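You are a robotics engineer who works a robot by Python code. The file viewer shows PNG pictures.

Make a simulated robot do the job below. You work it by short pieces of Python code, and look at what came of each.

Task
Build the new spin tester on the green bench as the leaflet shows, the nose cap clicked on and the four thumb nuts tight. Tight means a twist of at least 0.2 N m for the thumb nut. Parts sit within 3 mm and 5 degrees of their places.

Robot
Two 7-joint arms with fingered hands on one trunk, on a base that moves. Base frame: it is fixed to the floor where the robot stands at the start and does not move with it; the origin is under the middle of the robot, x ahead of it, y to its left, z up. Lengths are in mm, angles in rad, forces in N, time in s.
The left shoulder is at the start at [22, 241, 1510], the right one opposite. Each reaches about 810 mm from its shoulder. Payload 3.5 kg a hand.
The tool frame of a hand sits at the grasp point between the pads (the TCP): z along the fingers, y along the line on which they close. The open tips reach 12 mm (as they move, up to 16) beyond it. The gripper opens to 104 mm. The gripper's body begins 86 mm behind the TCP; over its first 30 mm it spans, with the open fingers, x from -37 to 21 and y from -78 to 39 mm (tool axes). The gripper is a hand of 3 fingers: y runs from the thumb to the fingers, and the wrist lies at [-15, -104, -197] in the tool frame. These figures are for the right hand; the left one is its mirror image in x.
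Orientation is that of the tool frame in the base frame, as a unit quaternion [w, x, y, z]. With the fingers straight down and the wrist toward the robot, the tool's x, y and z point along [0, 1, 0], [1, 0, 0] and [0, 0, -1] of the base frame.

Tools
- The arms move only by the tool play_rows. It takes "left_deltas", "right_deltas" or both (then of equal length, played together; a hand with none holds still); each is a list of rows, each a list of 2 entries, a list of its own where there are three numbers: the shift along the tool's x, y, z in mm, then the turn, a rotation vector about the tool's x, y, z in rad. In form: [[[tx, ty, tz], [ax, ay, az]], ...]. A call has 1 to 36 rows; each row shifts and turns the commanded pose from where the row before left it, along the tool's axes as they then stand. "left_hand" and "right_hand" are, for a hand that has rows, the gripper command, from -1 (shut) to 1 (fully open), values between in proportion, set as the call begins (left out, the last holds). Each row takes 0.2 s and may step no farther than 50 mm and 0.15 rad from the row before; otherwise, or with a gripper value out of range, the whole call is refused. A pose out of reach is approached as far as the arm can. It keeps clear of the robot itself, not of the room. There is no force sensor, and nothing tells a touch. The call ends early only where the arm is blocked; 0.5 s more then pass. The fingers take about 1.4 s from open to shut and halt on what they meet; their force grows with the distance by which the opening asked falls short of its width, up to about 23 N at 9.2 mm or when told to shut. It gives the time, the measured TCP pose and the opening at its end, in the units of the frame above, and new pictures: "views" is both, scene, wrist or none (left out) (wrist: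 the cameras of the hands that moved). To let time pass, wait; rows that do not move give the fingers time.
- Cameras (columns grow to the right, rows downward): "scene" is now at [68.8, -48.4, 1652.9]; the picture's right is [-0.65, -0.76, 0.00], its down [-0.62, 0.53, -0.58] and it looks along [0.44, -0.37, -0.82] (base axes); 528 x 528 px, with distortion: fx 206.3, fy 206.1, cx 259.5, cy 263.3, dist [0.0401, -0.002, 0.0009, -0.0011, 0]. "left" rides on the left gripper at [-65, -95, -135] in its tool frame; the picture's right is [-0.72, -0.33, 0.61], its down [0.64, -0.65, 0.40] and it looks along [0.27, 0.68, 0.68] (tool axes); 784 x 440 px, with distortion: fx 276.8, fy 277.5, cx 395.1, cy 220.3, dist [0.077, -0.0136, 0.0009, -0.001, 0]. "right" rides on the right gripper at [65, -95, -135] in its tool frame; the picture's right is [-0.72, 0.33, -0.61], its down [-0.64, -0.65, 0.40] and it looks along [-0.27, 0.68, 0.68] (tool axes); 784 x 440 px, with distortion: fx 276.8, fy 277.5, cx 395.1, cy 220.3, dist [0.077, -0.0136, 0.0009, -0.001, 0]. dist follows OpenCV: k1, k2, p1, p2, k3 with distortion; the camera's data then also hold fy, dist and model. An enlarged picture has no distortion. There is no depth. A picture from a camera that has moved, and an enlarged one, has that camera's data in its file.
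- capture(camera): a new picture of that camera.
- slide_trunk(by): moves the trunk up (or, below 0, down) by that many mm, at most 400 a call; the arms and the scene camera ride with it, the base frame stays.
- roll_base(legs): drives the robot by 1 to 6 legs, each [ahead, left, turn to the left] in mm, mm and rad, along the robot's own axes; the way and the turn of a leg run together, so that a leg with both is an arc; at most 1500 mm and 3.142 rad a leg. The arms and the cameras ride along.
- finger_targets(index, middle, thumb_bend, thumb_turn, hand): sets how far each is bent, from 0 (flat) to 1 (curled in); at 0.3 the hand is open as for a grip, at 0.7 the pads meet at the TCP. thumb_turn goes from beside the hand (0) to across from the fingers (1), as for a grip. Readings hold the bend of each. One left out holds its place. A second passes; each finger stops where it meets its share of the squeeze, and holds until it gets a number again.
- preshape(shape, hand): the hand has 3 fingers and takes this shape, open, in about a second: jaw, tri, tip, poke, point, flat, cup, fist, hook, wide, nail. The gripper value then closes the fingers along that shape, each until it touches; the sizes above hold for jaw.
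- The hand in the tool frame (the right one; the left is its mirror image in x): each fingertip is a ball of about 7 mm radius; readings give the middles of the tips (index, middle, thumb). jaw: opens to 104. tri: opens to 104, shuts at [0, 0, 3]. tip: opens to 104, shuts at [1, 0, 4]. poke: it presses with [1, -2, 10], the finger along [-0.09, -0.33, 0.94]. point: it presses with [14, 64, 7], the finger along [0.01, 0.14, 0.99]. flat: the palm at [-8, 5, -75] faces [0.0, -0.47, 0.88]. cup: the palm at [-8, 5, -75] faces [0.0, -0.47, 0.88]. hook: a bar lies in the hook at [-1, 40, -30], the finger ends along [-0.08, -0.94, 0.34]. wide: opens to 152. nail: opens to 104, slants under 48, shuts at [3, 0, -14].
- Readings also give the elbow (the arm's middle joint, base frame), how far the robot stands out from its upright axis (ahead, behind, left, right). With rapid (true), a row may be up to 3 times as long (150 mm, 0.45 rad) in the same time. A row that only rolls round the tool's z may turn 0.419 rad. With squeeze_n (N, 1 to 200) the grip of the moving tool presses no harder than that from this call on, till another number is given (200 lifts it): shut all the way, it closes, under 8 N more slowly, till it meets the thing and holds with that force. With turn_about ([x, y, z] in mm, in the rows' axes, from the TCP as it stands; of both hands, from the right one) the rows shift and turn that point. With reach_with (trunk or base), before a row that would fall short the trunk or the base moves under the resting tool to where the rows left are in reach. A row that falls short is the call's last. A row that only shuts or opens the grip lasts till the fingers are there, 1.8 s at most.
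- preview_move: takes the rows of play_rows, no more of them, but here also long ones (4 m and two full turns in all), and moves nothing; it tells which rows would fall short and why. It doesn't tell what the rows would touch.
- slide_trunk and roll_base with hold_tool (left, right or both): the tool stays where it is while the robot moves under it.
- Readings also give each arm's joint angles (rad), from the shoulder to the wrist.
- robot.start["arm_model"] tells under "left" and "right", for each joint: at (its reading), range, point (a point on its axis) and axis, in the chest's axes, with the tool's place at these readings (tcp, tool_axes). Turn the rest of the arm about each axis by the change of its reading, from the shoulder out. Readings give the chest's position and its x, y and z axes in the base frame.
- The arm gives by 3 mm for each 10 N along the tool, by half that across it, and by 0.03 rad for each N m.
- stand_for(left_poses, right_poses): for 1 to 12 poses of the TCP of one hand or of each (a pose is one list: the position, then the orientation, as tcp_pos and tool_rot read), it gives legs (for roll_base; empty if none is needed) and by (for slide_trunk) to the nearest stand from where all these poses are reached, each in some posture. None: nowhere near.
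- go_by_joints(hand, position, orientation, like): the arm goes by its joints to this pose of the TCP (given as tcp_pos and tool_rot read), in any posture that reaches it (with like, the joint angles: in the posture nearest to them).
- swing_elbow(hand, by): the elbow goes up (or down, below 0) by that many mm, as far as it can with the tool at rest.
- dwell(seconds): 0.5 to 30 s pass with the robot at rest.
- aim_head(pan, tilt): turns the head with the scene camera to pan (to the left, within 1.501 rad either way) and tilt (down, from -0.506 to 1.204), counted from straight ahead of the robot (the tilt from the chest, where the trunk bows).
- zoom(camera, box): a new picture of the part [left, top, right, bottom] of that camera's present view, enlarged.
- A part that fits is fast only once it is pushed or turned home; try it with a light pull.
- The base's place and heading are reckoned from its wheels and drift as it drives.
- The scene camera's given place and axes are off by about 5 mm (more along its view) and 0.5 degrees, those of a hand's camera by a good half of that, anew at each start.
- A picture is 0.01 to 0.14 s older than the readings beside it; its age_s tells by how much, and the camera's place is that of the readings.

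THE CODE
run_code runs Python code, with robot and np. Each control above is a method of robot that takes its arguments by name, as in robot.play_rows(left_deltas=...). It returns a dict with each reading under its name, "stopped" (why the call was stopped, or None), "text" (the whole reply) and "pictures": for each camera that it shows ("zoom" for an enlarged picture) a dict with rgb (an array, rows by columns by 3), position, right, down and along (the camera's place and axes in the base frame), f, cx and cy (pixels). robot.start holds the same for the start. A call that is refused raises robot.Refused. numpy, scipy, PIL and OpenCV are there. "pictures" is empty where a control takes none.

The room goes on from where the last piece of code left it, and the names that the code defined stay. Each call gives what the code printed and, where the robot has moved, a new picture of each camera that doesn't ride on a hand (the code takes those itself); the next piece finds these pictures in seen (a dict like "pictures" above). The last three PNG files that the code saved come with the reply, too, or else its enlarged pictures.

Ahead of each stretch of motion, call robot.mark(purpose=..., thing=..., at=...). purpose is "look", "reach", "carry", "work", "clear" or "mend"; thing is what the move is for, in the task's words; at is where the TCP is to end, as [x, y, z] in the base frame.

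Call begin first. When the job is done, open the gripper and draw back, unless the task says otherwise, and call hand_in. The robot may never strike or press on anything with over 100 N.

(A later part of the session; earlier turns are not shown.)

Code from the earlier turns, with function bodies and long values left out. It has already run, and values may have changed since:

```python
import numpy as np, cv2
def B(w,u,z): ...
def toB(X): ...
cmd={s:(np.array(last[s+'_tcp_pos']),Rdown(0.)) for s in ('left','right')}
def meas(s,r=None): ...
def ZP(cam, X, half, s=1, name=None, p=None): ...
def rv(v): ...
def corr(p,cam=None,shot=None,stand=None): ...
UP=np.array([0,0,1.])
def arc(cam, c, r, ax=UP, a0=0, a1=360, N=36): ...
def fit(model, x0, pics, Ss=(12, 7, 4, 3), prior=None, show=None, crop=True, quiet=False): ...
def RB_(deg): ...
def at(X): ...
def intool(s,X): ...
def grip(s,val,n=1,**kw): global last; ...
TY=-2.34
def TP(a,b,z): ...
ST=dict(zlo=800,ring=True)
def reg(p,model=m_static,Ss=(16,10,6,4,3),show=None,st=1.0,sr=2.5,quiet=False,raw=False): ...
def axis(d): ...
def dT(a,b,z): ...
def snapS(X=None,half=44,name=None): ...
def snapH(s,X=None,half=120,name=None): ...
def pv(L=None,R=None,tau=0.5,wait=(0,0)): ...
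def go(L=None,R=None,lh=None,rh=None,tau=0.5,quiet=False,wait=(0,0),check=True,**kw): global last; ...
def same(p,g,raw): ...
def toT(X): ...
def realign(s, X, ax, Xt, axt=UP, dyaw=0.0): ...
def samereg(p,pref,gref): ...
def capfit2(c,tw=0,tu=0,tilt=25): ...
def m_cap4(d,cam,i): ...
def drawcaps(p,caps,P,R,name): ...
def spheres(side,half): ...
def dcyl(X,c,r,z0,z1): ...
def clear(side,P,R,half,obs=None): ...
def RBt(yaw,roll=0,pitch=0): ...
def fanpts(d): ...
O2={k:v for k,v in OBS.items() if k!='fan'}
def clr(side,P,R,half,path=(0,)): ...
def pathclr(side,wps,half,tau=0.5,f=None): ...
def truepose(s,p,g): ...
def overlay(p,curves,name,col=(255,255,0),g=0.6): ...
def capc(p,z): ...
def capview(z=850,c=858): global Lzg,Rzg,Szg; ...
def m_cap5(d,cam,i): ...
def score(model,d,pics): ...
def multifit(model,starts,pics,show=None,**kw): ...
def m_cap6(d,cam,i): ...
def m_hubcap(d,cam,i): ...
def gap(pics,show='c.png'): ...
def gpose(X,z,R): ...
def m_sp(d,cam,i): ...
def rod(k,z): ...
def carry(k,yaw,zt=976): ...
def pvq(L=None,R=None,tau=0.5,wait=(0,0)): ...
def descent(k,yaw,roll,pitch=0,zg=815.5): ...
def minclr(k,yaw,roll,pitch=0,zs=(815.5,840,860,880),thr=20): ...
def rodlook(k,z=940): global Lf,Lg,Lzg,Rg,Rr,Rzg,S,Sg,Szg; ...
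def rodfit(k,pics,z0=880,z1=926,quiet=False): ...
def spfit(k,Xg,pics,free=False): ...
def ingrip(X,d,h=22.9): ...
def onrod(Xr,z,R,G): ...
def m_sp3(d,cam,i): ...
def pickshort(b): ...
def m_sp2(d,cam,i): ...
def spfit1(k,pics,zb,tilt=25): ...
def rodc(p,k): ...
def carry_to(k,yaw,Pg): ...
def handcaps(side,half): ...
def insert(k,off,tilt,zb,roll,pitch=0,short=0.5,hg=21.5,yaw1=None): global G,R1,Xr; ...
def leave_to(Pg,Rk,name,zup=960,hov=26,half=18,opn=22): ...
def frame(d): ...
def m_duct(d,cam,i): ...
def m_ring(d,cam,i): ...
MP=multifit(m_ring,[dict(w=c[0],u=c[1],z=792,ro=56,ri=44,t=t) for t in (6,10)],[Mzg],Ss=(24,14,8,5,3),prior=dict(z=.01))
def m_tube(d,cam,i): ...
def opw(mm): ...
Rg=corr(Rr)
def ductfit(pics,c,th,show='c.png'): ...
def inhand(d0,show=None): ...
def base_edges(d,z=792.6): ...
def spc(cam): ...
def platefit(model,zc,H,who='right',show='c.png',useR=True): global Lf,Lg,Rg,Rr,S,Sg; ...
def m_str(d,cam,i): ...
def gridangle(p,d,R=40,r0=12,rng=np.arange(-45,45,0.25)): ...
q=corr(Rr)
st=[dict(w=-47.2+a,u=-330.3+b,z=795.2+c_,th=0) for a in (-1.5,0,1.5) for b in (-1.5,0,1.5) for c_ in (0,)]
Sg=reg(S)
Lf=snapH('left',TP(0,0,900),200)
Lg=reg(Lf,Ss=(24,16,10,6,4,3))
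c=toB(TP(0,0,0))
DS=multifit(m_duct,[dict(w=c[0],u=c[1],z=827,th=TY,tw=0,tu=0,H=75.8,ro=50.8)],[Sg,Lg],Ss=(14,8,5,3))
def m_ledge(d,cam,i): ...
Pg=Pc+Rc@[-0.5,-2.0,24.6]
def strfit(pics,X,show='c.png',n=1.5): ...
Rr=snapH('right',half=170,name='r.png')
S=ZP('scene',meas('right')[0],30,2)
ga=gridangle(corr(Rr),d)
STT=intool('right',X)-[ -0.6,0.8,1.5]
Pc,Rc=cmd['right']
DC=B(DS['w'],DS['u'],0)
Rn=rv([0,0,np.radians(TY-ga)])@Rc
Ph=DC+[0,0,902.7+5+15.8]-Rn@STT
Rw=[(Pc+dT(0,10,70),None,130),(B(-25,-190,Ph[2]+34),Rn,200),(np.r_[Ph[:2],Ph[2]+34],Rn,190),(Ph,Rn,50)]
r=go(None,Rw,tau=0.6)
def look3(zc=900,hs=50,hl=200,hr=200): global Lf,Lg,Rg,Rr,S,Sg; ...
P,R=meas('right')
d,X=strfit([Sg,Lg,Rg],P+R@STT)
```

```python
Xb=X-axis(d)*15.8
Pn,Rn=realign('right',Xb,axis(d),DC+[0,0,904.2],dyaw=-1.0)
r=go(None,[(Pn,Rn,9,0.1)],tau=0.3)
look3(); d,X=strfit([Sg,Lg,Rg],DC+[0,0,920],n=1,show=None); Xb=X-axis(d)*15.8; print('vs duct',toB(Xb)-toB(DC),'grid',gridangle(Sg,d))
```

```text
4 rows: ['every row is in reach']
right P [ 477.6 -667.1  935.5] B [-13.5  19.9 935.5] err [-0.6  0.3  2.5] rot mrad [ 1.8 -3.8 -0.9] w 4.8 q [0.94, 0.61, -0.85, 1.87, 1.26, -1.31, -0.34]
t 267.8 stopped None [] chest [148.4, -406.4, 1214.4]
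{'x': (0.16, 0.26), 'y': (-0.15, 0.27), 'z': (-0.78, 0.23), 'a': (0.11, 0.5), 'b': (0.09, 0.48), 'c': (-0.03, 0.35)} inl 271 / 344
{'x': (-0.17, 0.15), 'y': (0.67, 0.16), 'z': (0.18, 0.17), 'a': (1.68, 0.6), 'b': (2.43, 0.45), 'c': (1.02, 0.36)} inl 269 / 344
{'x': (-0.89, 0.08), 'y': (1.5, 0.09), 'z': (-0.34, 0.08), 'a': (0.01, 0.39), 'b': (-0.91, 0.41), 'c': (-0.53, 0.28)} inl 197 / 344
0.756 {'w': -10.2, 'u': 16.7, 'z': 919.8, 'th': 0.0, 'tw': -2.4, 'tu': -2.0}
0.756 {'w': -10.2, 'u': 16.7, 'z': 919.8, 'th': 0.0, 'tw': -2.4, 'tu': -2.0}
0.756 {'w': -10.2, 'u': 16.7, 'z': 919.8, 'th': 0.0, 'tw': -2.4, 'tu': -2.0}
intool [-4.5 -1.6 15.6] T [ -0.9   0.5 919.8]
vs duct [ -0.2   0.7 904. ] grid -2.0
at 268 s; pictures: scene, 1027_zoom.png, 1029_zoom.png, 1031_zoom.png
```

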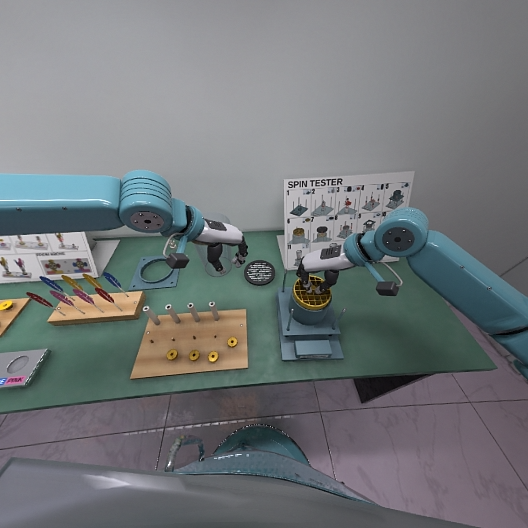

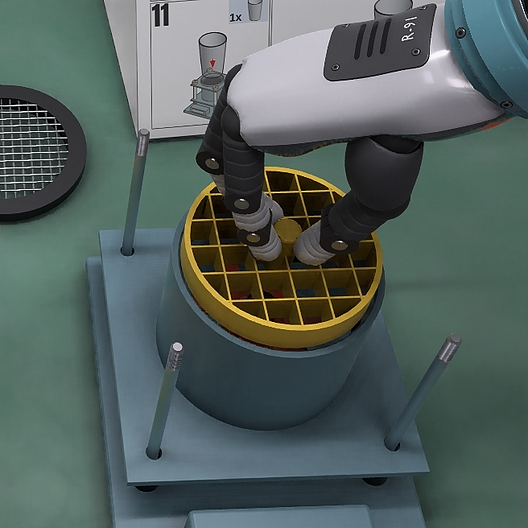

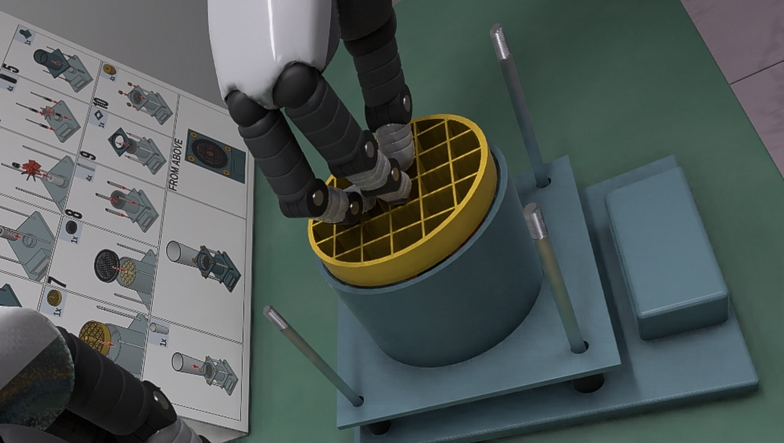

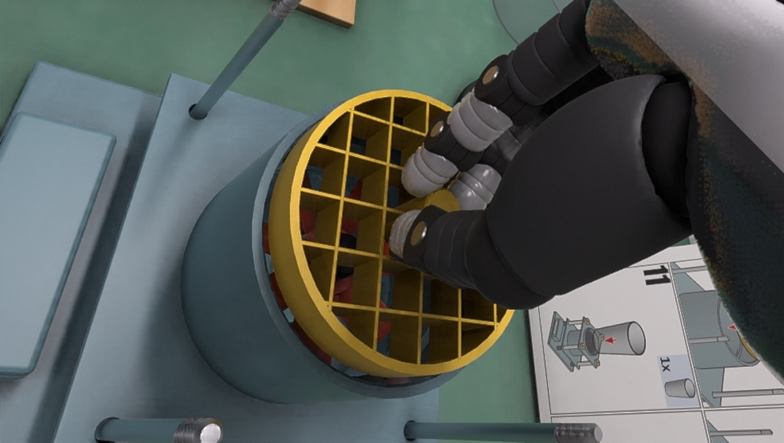

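```python
Pc,Rc=cmd['right']; P1=Pc+B(0.2,-0.7,0)-B(0,0,0)
r=go(None,[(P1+[0,0,-0.7],None,5),(P1+[0,0,-8],None,12)],tau=0.3)
look3(); d,X=strfit([Sg,Lg,Rg],DC+[0,0,912],n=1,show=None); Xb=X-axis(d)*15.8; print('vs duct',toB(Xb)-toB(DC))
assert Xb[2]<898 and abs(d['tw'])<25 and abs(d['tu'])<25
Pc,Rc=cmd['right']; dz=872.8-Xb[2]-0.4; off=(DC-Xb)*[1,1,0]*0.7
r=go(None,[(Pc+off+[0,0,-3],None,12),(Pc+off+[0,0,dz],None,22)],tau=0.3)
look3(); d,X=strfit([Sg,Rg],DC+[0,0,888.6],n=1); print('vs duct',toB(X)-toB(DC),'grid',gridangle(Rg,d))
```

```text
6 rows: ['every row is in reach']
right P [ 478.4 -667.8  926.2] B [-12.5  19.5 926.2] err [0.2 0.3 1.2] rot mrad [ 1.8 -3.8 -0.9] w 4.8 q [0.92, 0.61, -0.85, 1.86, 1.25, -1.3, -0.36]
t 269.3 stopped None [] chest [148.5, -406.4, 1214.4]
{'x': (0.07, 0.26), 'y': (-0.17, 0.27), 'z': (-0.97, 0.23), 'a': (-0.03, 0.5), 'b': (-0.14, 0.49), 'c': (-0.17, 0.35)} inl 265 / 344
{'x': (-0.24, 0.15), 'y': (0.27, 0.16), 'z': (0.37, 0.16), 'a': (3.01, 0.56), 'b': (2.33, 0.43), 'c': (0.89, 0.36)} inl 270 / 344
{'x': (-0.15, 0.08), 'y': (0.65, 0.08), 'z': (-0.2, 0.08), 'a': (-1.69, 0.4), 'b': (-1.11, 0.41), 'c': (0.83, 0.29)} inl 178 / 344
0.704 {'w': -8.9, 'u': 15.2, 'z': 912.0, 'th': 0.0, 'tw': -4.1, 'tu': -2.5}
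0.704 {'w': -8.9, 'u': 15.2, 'z': 912.0, 'th': 0.0, 'tw': -4.0, 'tu': -2.5}
0.704 {'w': -8.9, 'u': 15.2, 'z': 912.0, 'th': 0.0, 'tw': -4.0, 'tu': -2.5}
intool [-5.3 -2.4 14.2] T [  0.5  -1.  912. ]
vs duct [  1.2  -0.8 896.2]
8 rows: ['every row is in reach']
right P [ 476.1 -668.4  902.4] B [-14.6  18.3 902.4] err [-1.5 -1.   1.2] rot mrad [ 1.8 -3.8 -0.9] w 4.8 q [0.88, 0.61, -0.87, 1.84, 1.23, -1.25, -0.39]
t 271.1 stopped None [] chest [148.4, -406.4, 1214.5]
{'x': (0.03, 0.27), 'y': (0.01, 0.27), 'z': (-0.82, 0.23), 'a': (-0.35, 0.51), 'b': (-0.02, 0.5), 'c': (-0.08, 0.35)} inl 268 / 344
{'x': (-0.31, 0.15), 'y': (0.44, 0.15), 'z': (0.29, 0.16), 'a': (2.31, 0.56), 'b': (2.17, 0.43), 'c': (0.88, 0.35)} inl 276 / 344
{'x': (0.46, 0.19), 'y': (1.0, 0.1), 'z': (0.16, 0.19), 'a': (-1.21, 0.51), 'b': (-1.23, 0.98), 'c': (0.53, 0.43)} inl 146 / 344
0.438 {'w': -10.2, 'u': 15.7, 'z': 888.9, 'th': 0.0, 'tw': 17.1, 'tu': 0.5}
0.438 {'w': -10.2, 'u': 15.7, 'z': 888.9, 'th': 0.0, 'tw': 17.1, 'tu': 0.4}
0.432 {'w': -10.2, 'u': 15.7, 'z': 888.9, 'th': 0.0, 'tw': 17.2, 'tu': -0.8}
intool [-5.2 -0.5 13.4] T [ -0.8  -0.5 888.9]
vs duct [ -0.3  -0.3 888.9] grid -2.0
at 271 s; pictures: scene, c.png
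```

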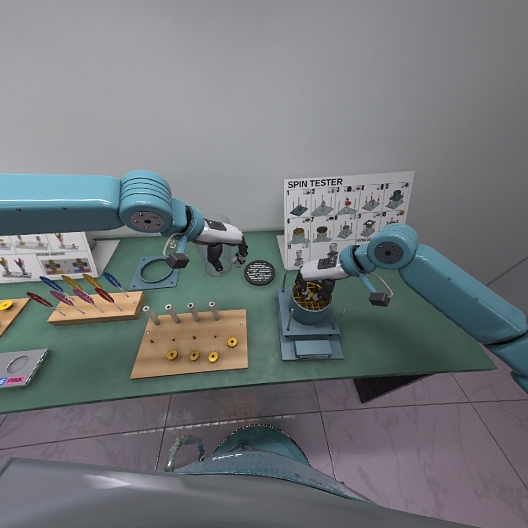

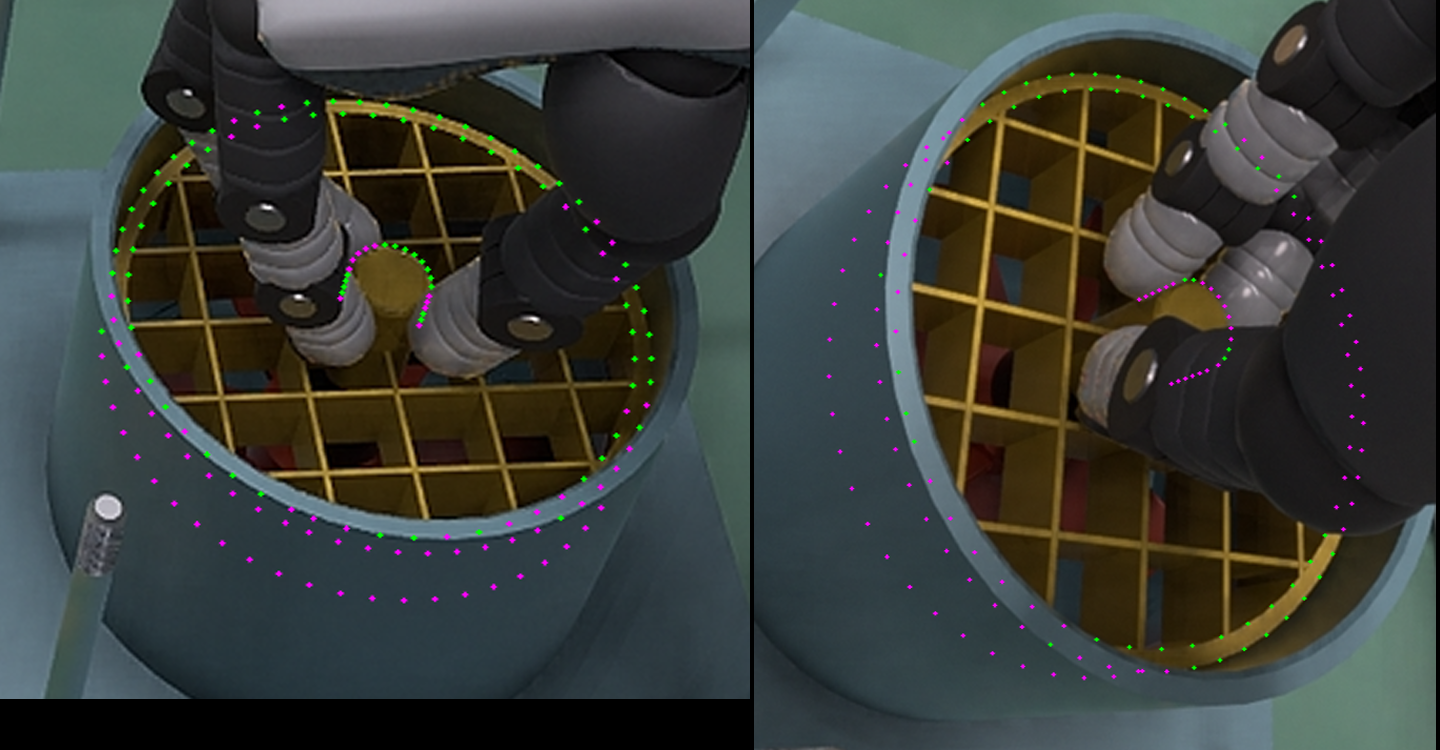

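```python
O2['duct']=(np.r_[TP(0,0,0)[:2],0],52,822,903)
Mc=B(MP['w'],MP['u'],0)
for yw in (-10,-15,-20,-25,-30,-40):
    R=RB_(yw); print(yw,{k:v for k,v in clr('left',gpose(Mc,792,R),R,66,path=(0,20,50)).items() if v[0]<45})
R=RB_(-20)
wl=[(gpose(Mc,965,RB_(-30))+B(-20,5,0)-B(0,0,0),RB_(-30),250),(gpose(Mc,830,R),R,200)]
pathclr('left',wl,76)
P0,R0=cmd['right']
wr=[(P0+[0,0,55],R0,120),(B(-40,-90,985),RB_(58),250),(B(-20,-175,975),RB_(55),250)]
pathclr('right',wr,12)
print(pv(wl,wr))
```

```text
-10 {'FL': (-9.5, 'cam'), 'duct': (32.7, 'cam')}
-15 {'FL': (-0.6, 'cam'), 'duct': (36.5, 'cam')}
-20 {'FL': (9.7, 'cam'), 'duct': (41.7, 'cam')}
-25 {'FL': (20.3, 'cam'), 'tube': (42.3, 'x')}
-30 {'FL': (30.9, 'cam'), 'tube': (36.7, 'x')}
-40 {'tube': (25.2, 'x')}
11 {'FL': (34.1, 'cam', 10), 'FR': (133.6, 'cam', 10), 'NL': (95.4, 'cam', 10), 'NR': (163.6, 'cam', 10), 'mot': (132.4, 'cam', 10), 'shaft': (126.9, 'cam', 10), 'w1': (184.0, 't3', 0), 'w2': (142.1, 't3', 0), 'w3': (112.1, 't3', 0), 'w4': (100.5, 't3', 2), 'tube': (49.9, 'x', 10), 'duct': (70.0, 'cam', 10), 'fan': (120.8, 't2', 10)}
9 {'FL': (42.1, 'm1', 0), 'FR': (58.4, 'm3', 4), 'NL': (52.2, 'i1', 0), 'NR': (41.0, 't3', 4), 'mot': (41.7, 'm3', 0), 'shaft': (28.1, 'm3', 0), 'w1': (385.4, 'i1', 0), 'w2': (330.5, 'i1', 0), 'w3': (275.9, 'i1', 0), 'w4': (221.6, 'i1', 0), 'tube': (234.5, 'm1', 0), 'duct': (-11.3, 'm3', 0), 'fan': (42.9, 'm3', 0)}
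11 rows: ['every row is in reach']
True
at 271 s; pictures: scene
```

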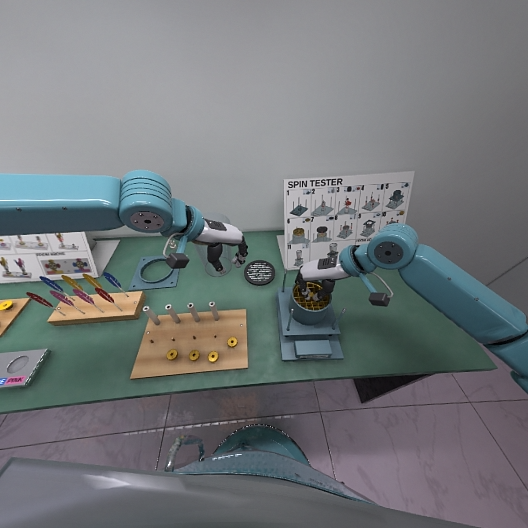

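```python
robot.mark(purpose='clear',thing='straightener',at=[float(x) for x in B(-20,-175,975)])
grip('right',opw(24),1,squeeze_n=20)
R=RB_(-25); Pm=gpose(Mc,830,R)
robot.mark(purpose='reach',thing='mesh ring',at=[float(x) for x in gpose(Mc,791,R)])
last=robot.preshape(shape='wide',hand='left'); print(last['stopped'],last['left_width'])
wl=[(gpose(Mc,955,RB_(-30))+B(-20,5,0)-B(0,0,0),RB_(-30),250),(Pm,R,200)]
wr=[(P0+[0,0,55],R0,120),(B(-40,-90,985),RB_(58),250),(B(-20,-175,975),RB_(55),250)]
go(wl,wr,lh=opw(134),squeeze_n=20)
S=snapS(TP(0,0,880),52,'a.png'); Sg=reg(S)
Sz=ZP('scene',B(MP['w'],MP['u'],792),24,2,'b.png'); Szg=samereg(Sz,S,Sg)
Lf=snapH('left',B(MP['w'],MP['u'],792),130,'c.png')
```

```text
right width 29.9 tips [[5.4, 24.9, 4.2], [-11.2, 19.5, 4.3], [0.1, -21.8, 2.7]] bend [0.57, 0.61, 0.58, 1.0] t 272.7 None
None 148.3
11 rows: ['every row is in reach']
left P [ 677.2 -608.6  835.1] B [161.9 131.8 835.1] err [-0.2 -1.6  1.4] rot mrad [ 4.5 -0.2 -9.5] w 134.0 q [1.43, 0.3, -1.76, 1.26, 0.82, -0.83, 1.05]
right P [ 415.  -852.4  977.4] B [ -21.9 -175.5  977.4] err [-2.   0.1  2.4] rot mrad [-0.9  2.7  0.2] w 25.1 q [0.88, 0.99, -0.58, 1.76, 1.58, -1.36, -0.62]
t 276.2 stopped None [] chest [147.9, -405.3, 1212.8]
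{'x': (1.08, 0.29), 'y': (2.5, 0.29), 'z': (-0.99, 0.28), 'a': (-6.53, 0.55), 'b': (2.86, 0.55), 'c': (0.94, 0.39)} inl 228 / 344
at 276 s; pictures: scene, a.png, b.png, c.png
```

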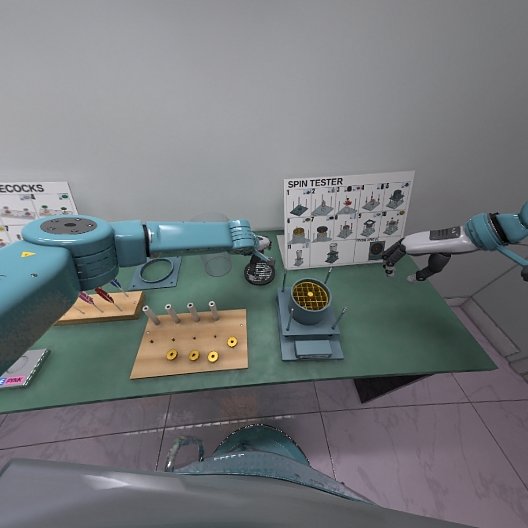

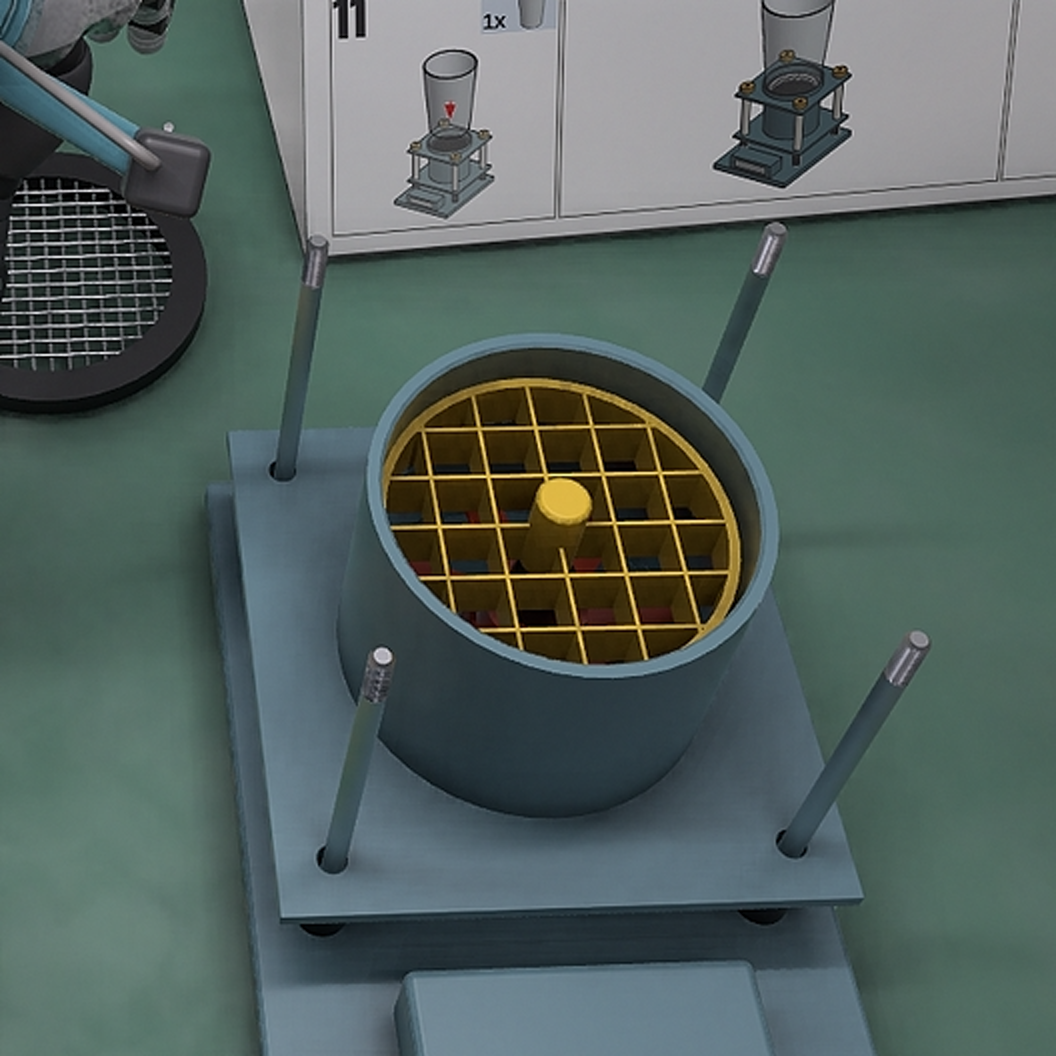

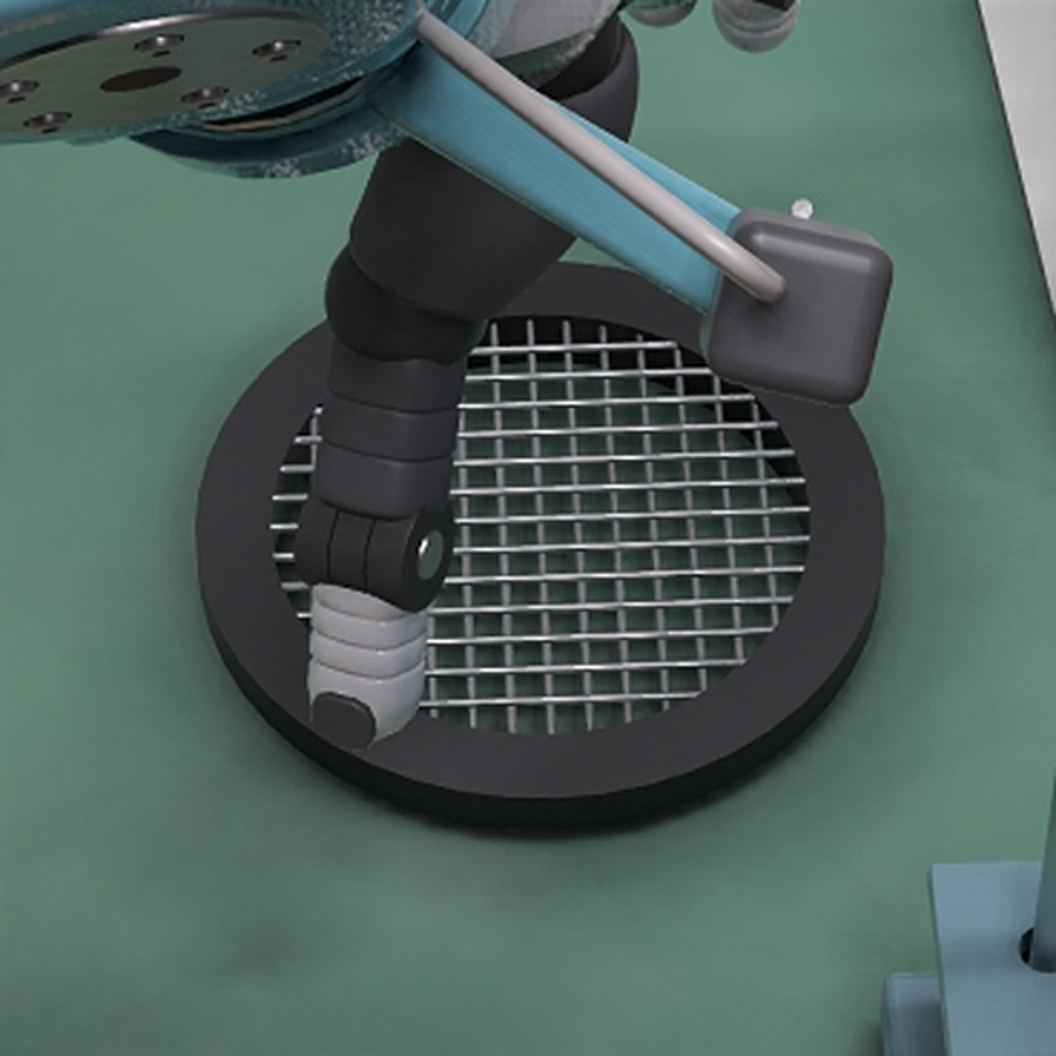

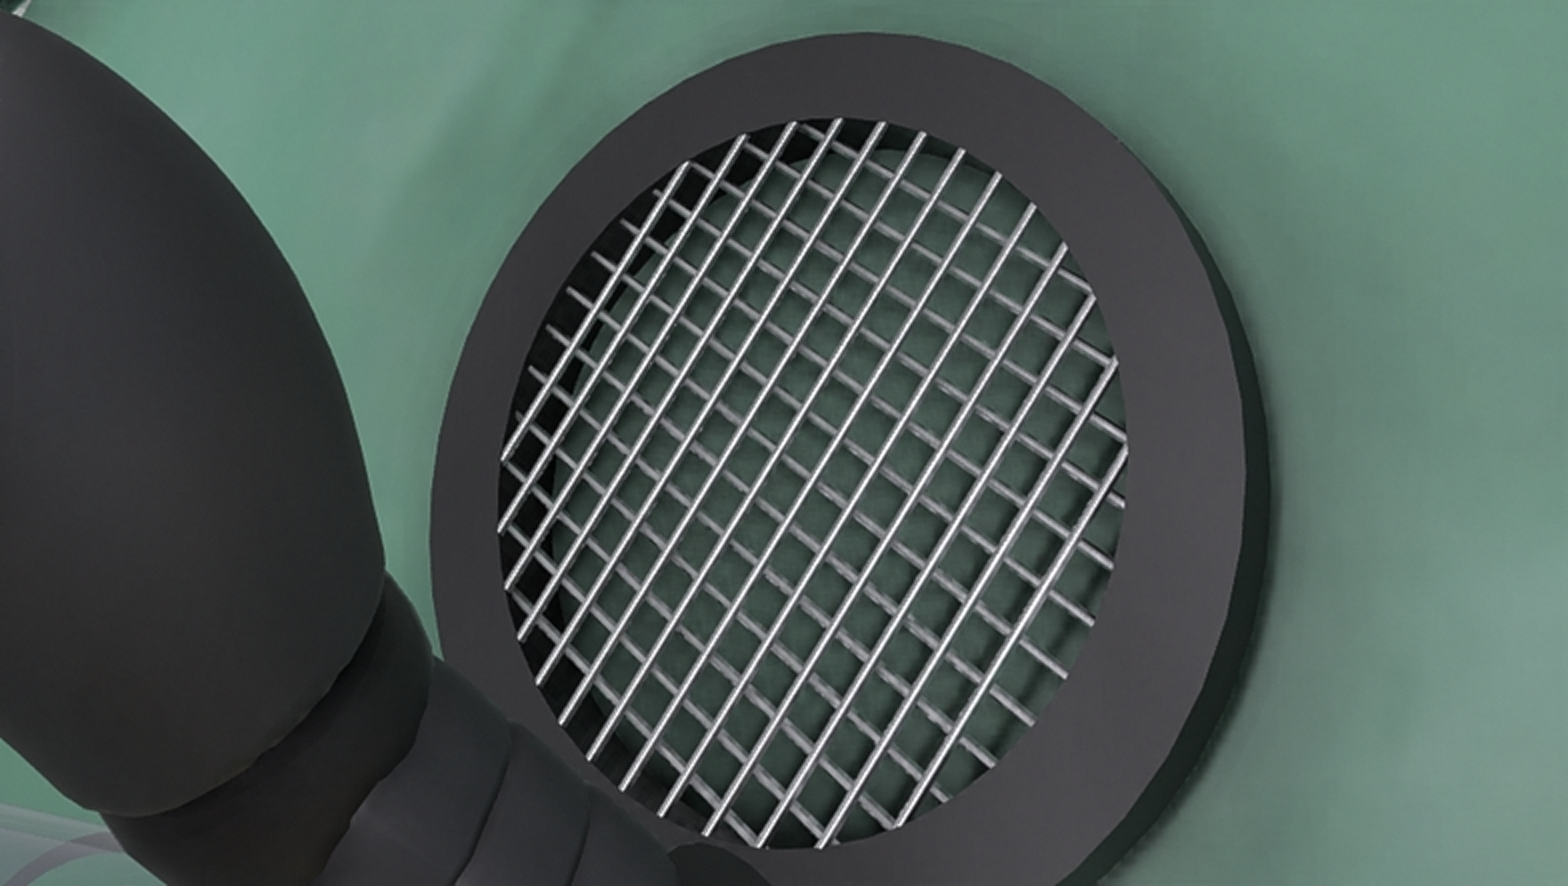

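```python
Lc=corr(Lf)
d=fit(m_ring,dict(MP),[Szg,Lc],Ss=(24,14,8,5,3),show='a.png',prior=dict(w=10,u=10,z=10,ro=5,ri=5,t=3))
d2=fit(m_ring,dict(d),[Lc],Ss=(14,8,5,3),prior=dict(w=10,u=10,z=10,ro=0.01,ri=1,t=3))
d3=fit(m_ring,dict(d),[Szg],Ss=(14,8,5,3),prior=dict(w=10,u=10,z=0.01,ro=2,ri=1,t=3))
print(last['left_fingertips'])
Rr=snapH('right',TP(0,0,890),160,'b.png'); Rg=reg(Rr,Ss=(24,16,10,6,4,3))
```

```text
{'w': (164.45, 0.09), 'u': (135.28, 0.02), 'z': (788.27, 0.13), 'ro': (54.96, 0.03), 'ri': (39.6, 0.03), 't': (7.93, 0.1)} inl 123 / 280
{'w': (161.54, 0.07), 'u': (135.27, 0.03), 'z': (793.48, 0.11), 'ro': (54.96, 0.01), 'ri': (38.98, 0.04), 't': (3.14, 0.17)} inl 59 / 140
{'w': (164.49, 0.04), 'u': (135.29, 0.03), 'z': (788.27, 0.01), 'ro': (54.96, 0.03), 'ri': (39.61, 0.05), 't': (8.05, 0.11)} inl 86 / 140
[[-5.5, 74.6, -7.5], [10.9, 74.2, -6.3], [0.7, -75.0, -7.1]]
{'x': (-0.38, 0.16), 'y': (1.01, 0.15), 'z': (0.81, 0.19), 'a': (-6.91, 0.51), 'b': (-1.55, 0.57), 'c': (0.26, 0.34)} inl 237 / 344
at 276 s; pictures: a.png, b.png
```

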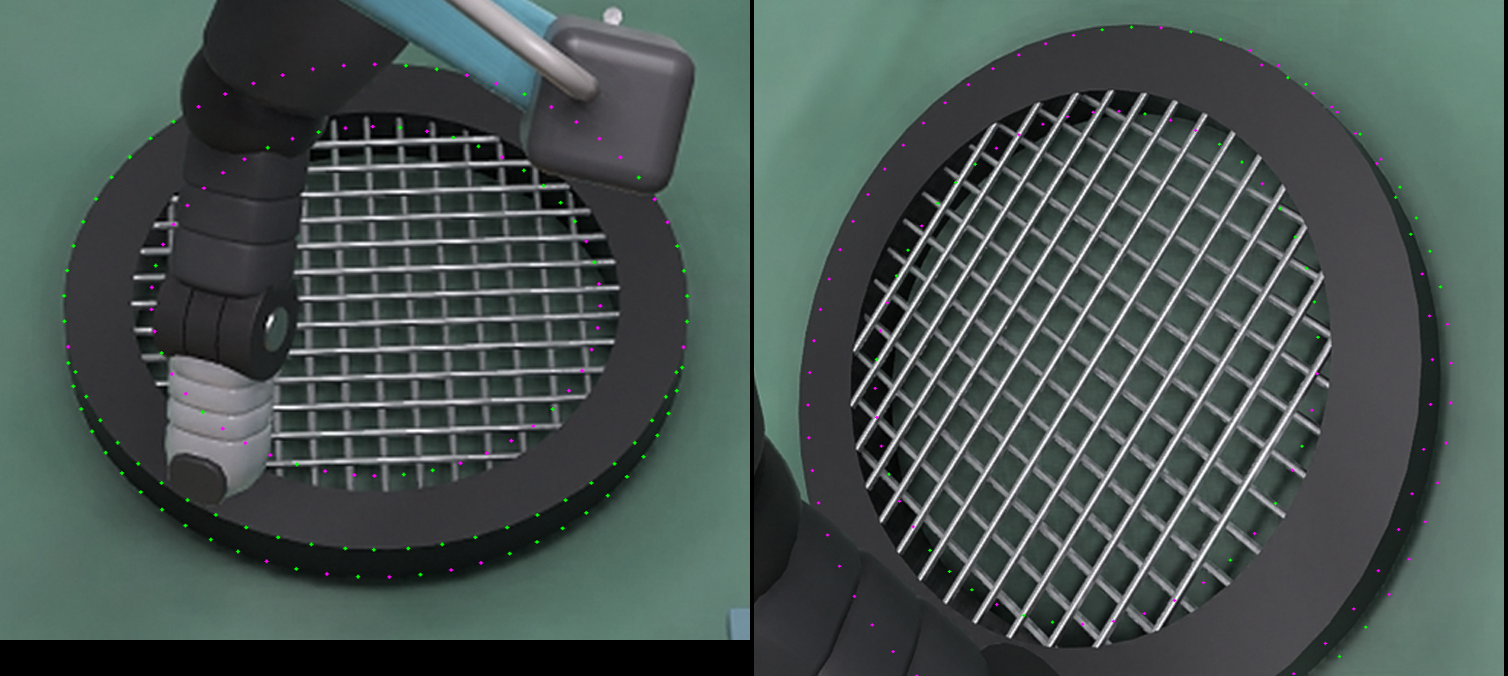

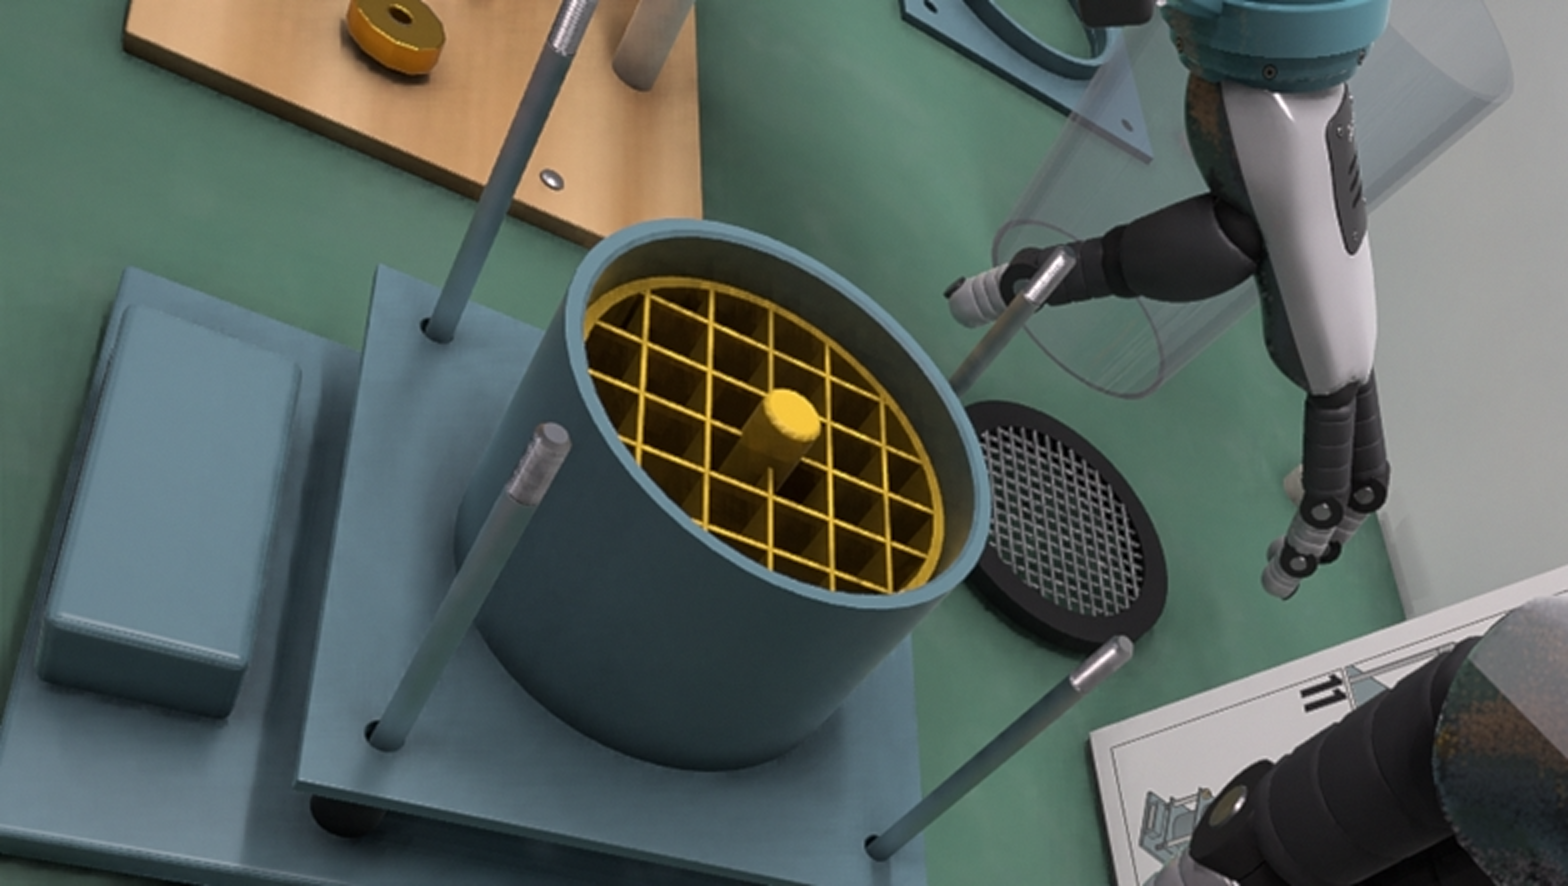

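```python
Rz=ZP('right',B(MP['w'],MP['u'],792),45,2); Rzg=samereg(Rz,Rr,Rg)
def m_ring2(d,cam,i):
    c=B(d['w'],d['u'],d['z']); return [arc(cam,c,d['ro'],UP,0,355,72),arc(cam,c,d['ri'],UP,-70,70,25),arc(cam,c-[0,0,d['t']],d['ro'],UP,-70,70,30)]
st=[dict(w=164.5-0.82*(z-788.3),u=135.3,z=z,ro=54.6,ri=39.3,t=8) for z in (790,792,794,796,798)]
pr=dict(w=10,u=10,z=10,ro=1,ri=1,t=1)
d=multifit(m_ring2,st,[Szg,Rzg],Ss=(14,8,5,3),prior=pr,show='a.png')
st=[dict(d,w=d['w']+a,u=d['u']+b,z=d['z']+c) for a,b,c in ((0,0,0),(2,0,0),(-2,0,0),(0,2,0),(0,-2,0),(0,0,2),(0,0,-2),(2,2,2),(2,-2,2))]
dl=multifit(m_ring2,st,[Lc],Ss=(30,20,14,8,5,3),prior=dict(w=10,u=10,z=10,ro=0.01,ri=0.3,t=1),show='b.png')
```

```text
0.527 {'w': 163.6, 'u': 135.4, 'z': 789.5, 'ro': 54.9, 'ri': 38.3, 't': 7.9}
0.497 {'w': 163.6, 'u': 135.4, 'z': 789.5, 'ro': 54.9, 'ri': 39.4, 't': 7.9}
0.434 {'w': 157.8, 'u': 135.8, 'z': 796.6, 'ro': 54.2, 'ri': 38.7, 't': 8.0}
0.625 {'w': 165.3, 'u': 135.8, 'z': 789.7, 'ro': 54.9, 'ri': 36.9, 't': 7.9}
0.623 {'w': 165.3, 'u': 135.8, 'z': 789.8, 'ro': 54.9, 'ri': 39.4, 't': 7.9}
0.62 {'w': 165.4, 'u': 135.8, 'z': 789.7, 'ro': 54.9, 'ri': 37.2, 't': 0.2}
at 276 s; pictures: a.png, b.png
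```

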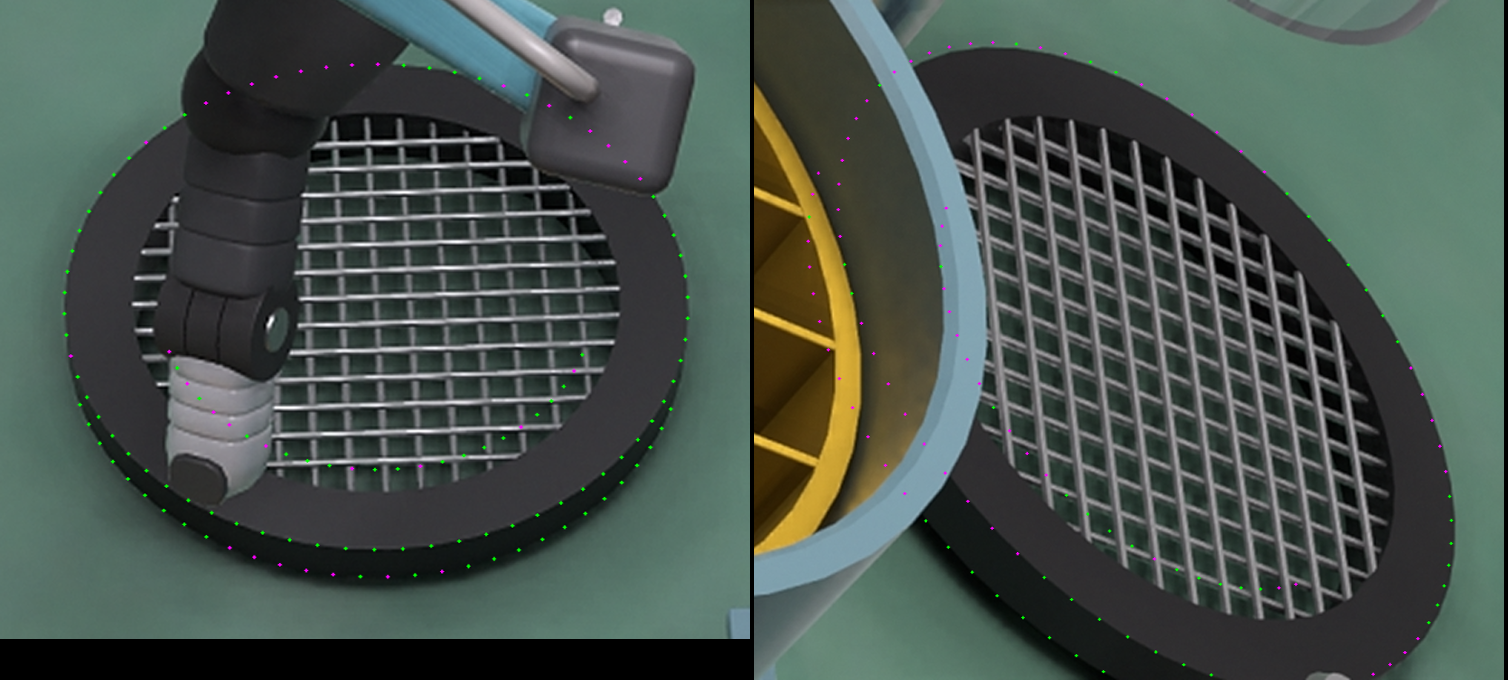

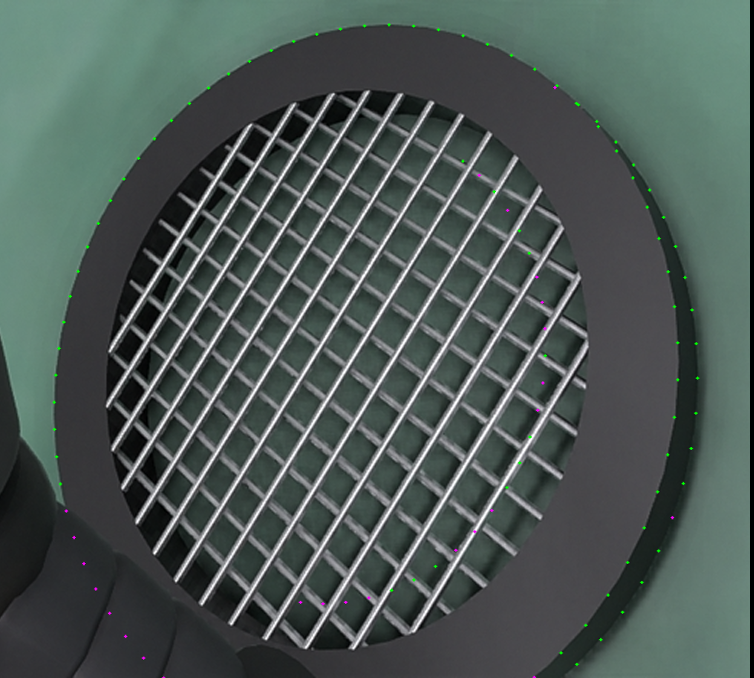

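```python
MP.update(w=163.8,u=135.4,z=789.6,ro=54.9,ri=43)
Pm_,Rm_=meas('left'); Pc,Rc=cmd['left']
dl_=B(165.0,135.7,0)-(Pm_+Rm_@np.array([2.5,-0.3,0])); Pg=Pc+dl_; Pg[2]=787.8
print(toB(Pg))
go([(Pg+[0,0,14],Rc,120),(Pg,Rc,50)],lh=opw(124))
print(last['left_fingertips'])
grip('left',-1,4,squeeze_n=12)
Lf=snapH('left',B(MP['w'],MP['u'],790),130,'a.png')
Rz=ZP('right',B(MP['w'],MP['u'],795),60,2,'b.png')
Sz=ZP('scene',B(MP['w'],MP['u'],792),24,2,'c.png')
print(meas('left')[0],toB(meas('left')[0]))
```

```text
[163.9 134.9 787.8]
6 rows: ['every row is in reach']
left P [ 680.  -605.6  788.4] B [163.7 135.4 788.4] err [-0.   0.6  0.6] rot mrad [ 2.6 -1.  -2.4] w 123.6 q [1.34, 0.25, -1.79, 1.12, 0.77, -0.73, 1.06]
t 277.7 stopped None [] chest [147.8, -405.3, 1213.3]
[[-6.5, 68.9, -3.6], [11.6, 69.2, -1.7], [0.2, -69.5, -3.4]]
left width 105.0 tips [[-6.0, 58.0, 3.0], [11.0, 55.8, 3.9], [-0.2, -61.7, 0.2]] bend [0.3, 0.32, 0.38, 0.97] t 279.9 None
[ 680.1 -608.   791.6] [164.5 133.2 791.6]
at 280 s; pictures: scene, a.png, b.png, c.png
```

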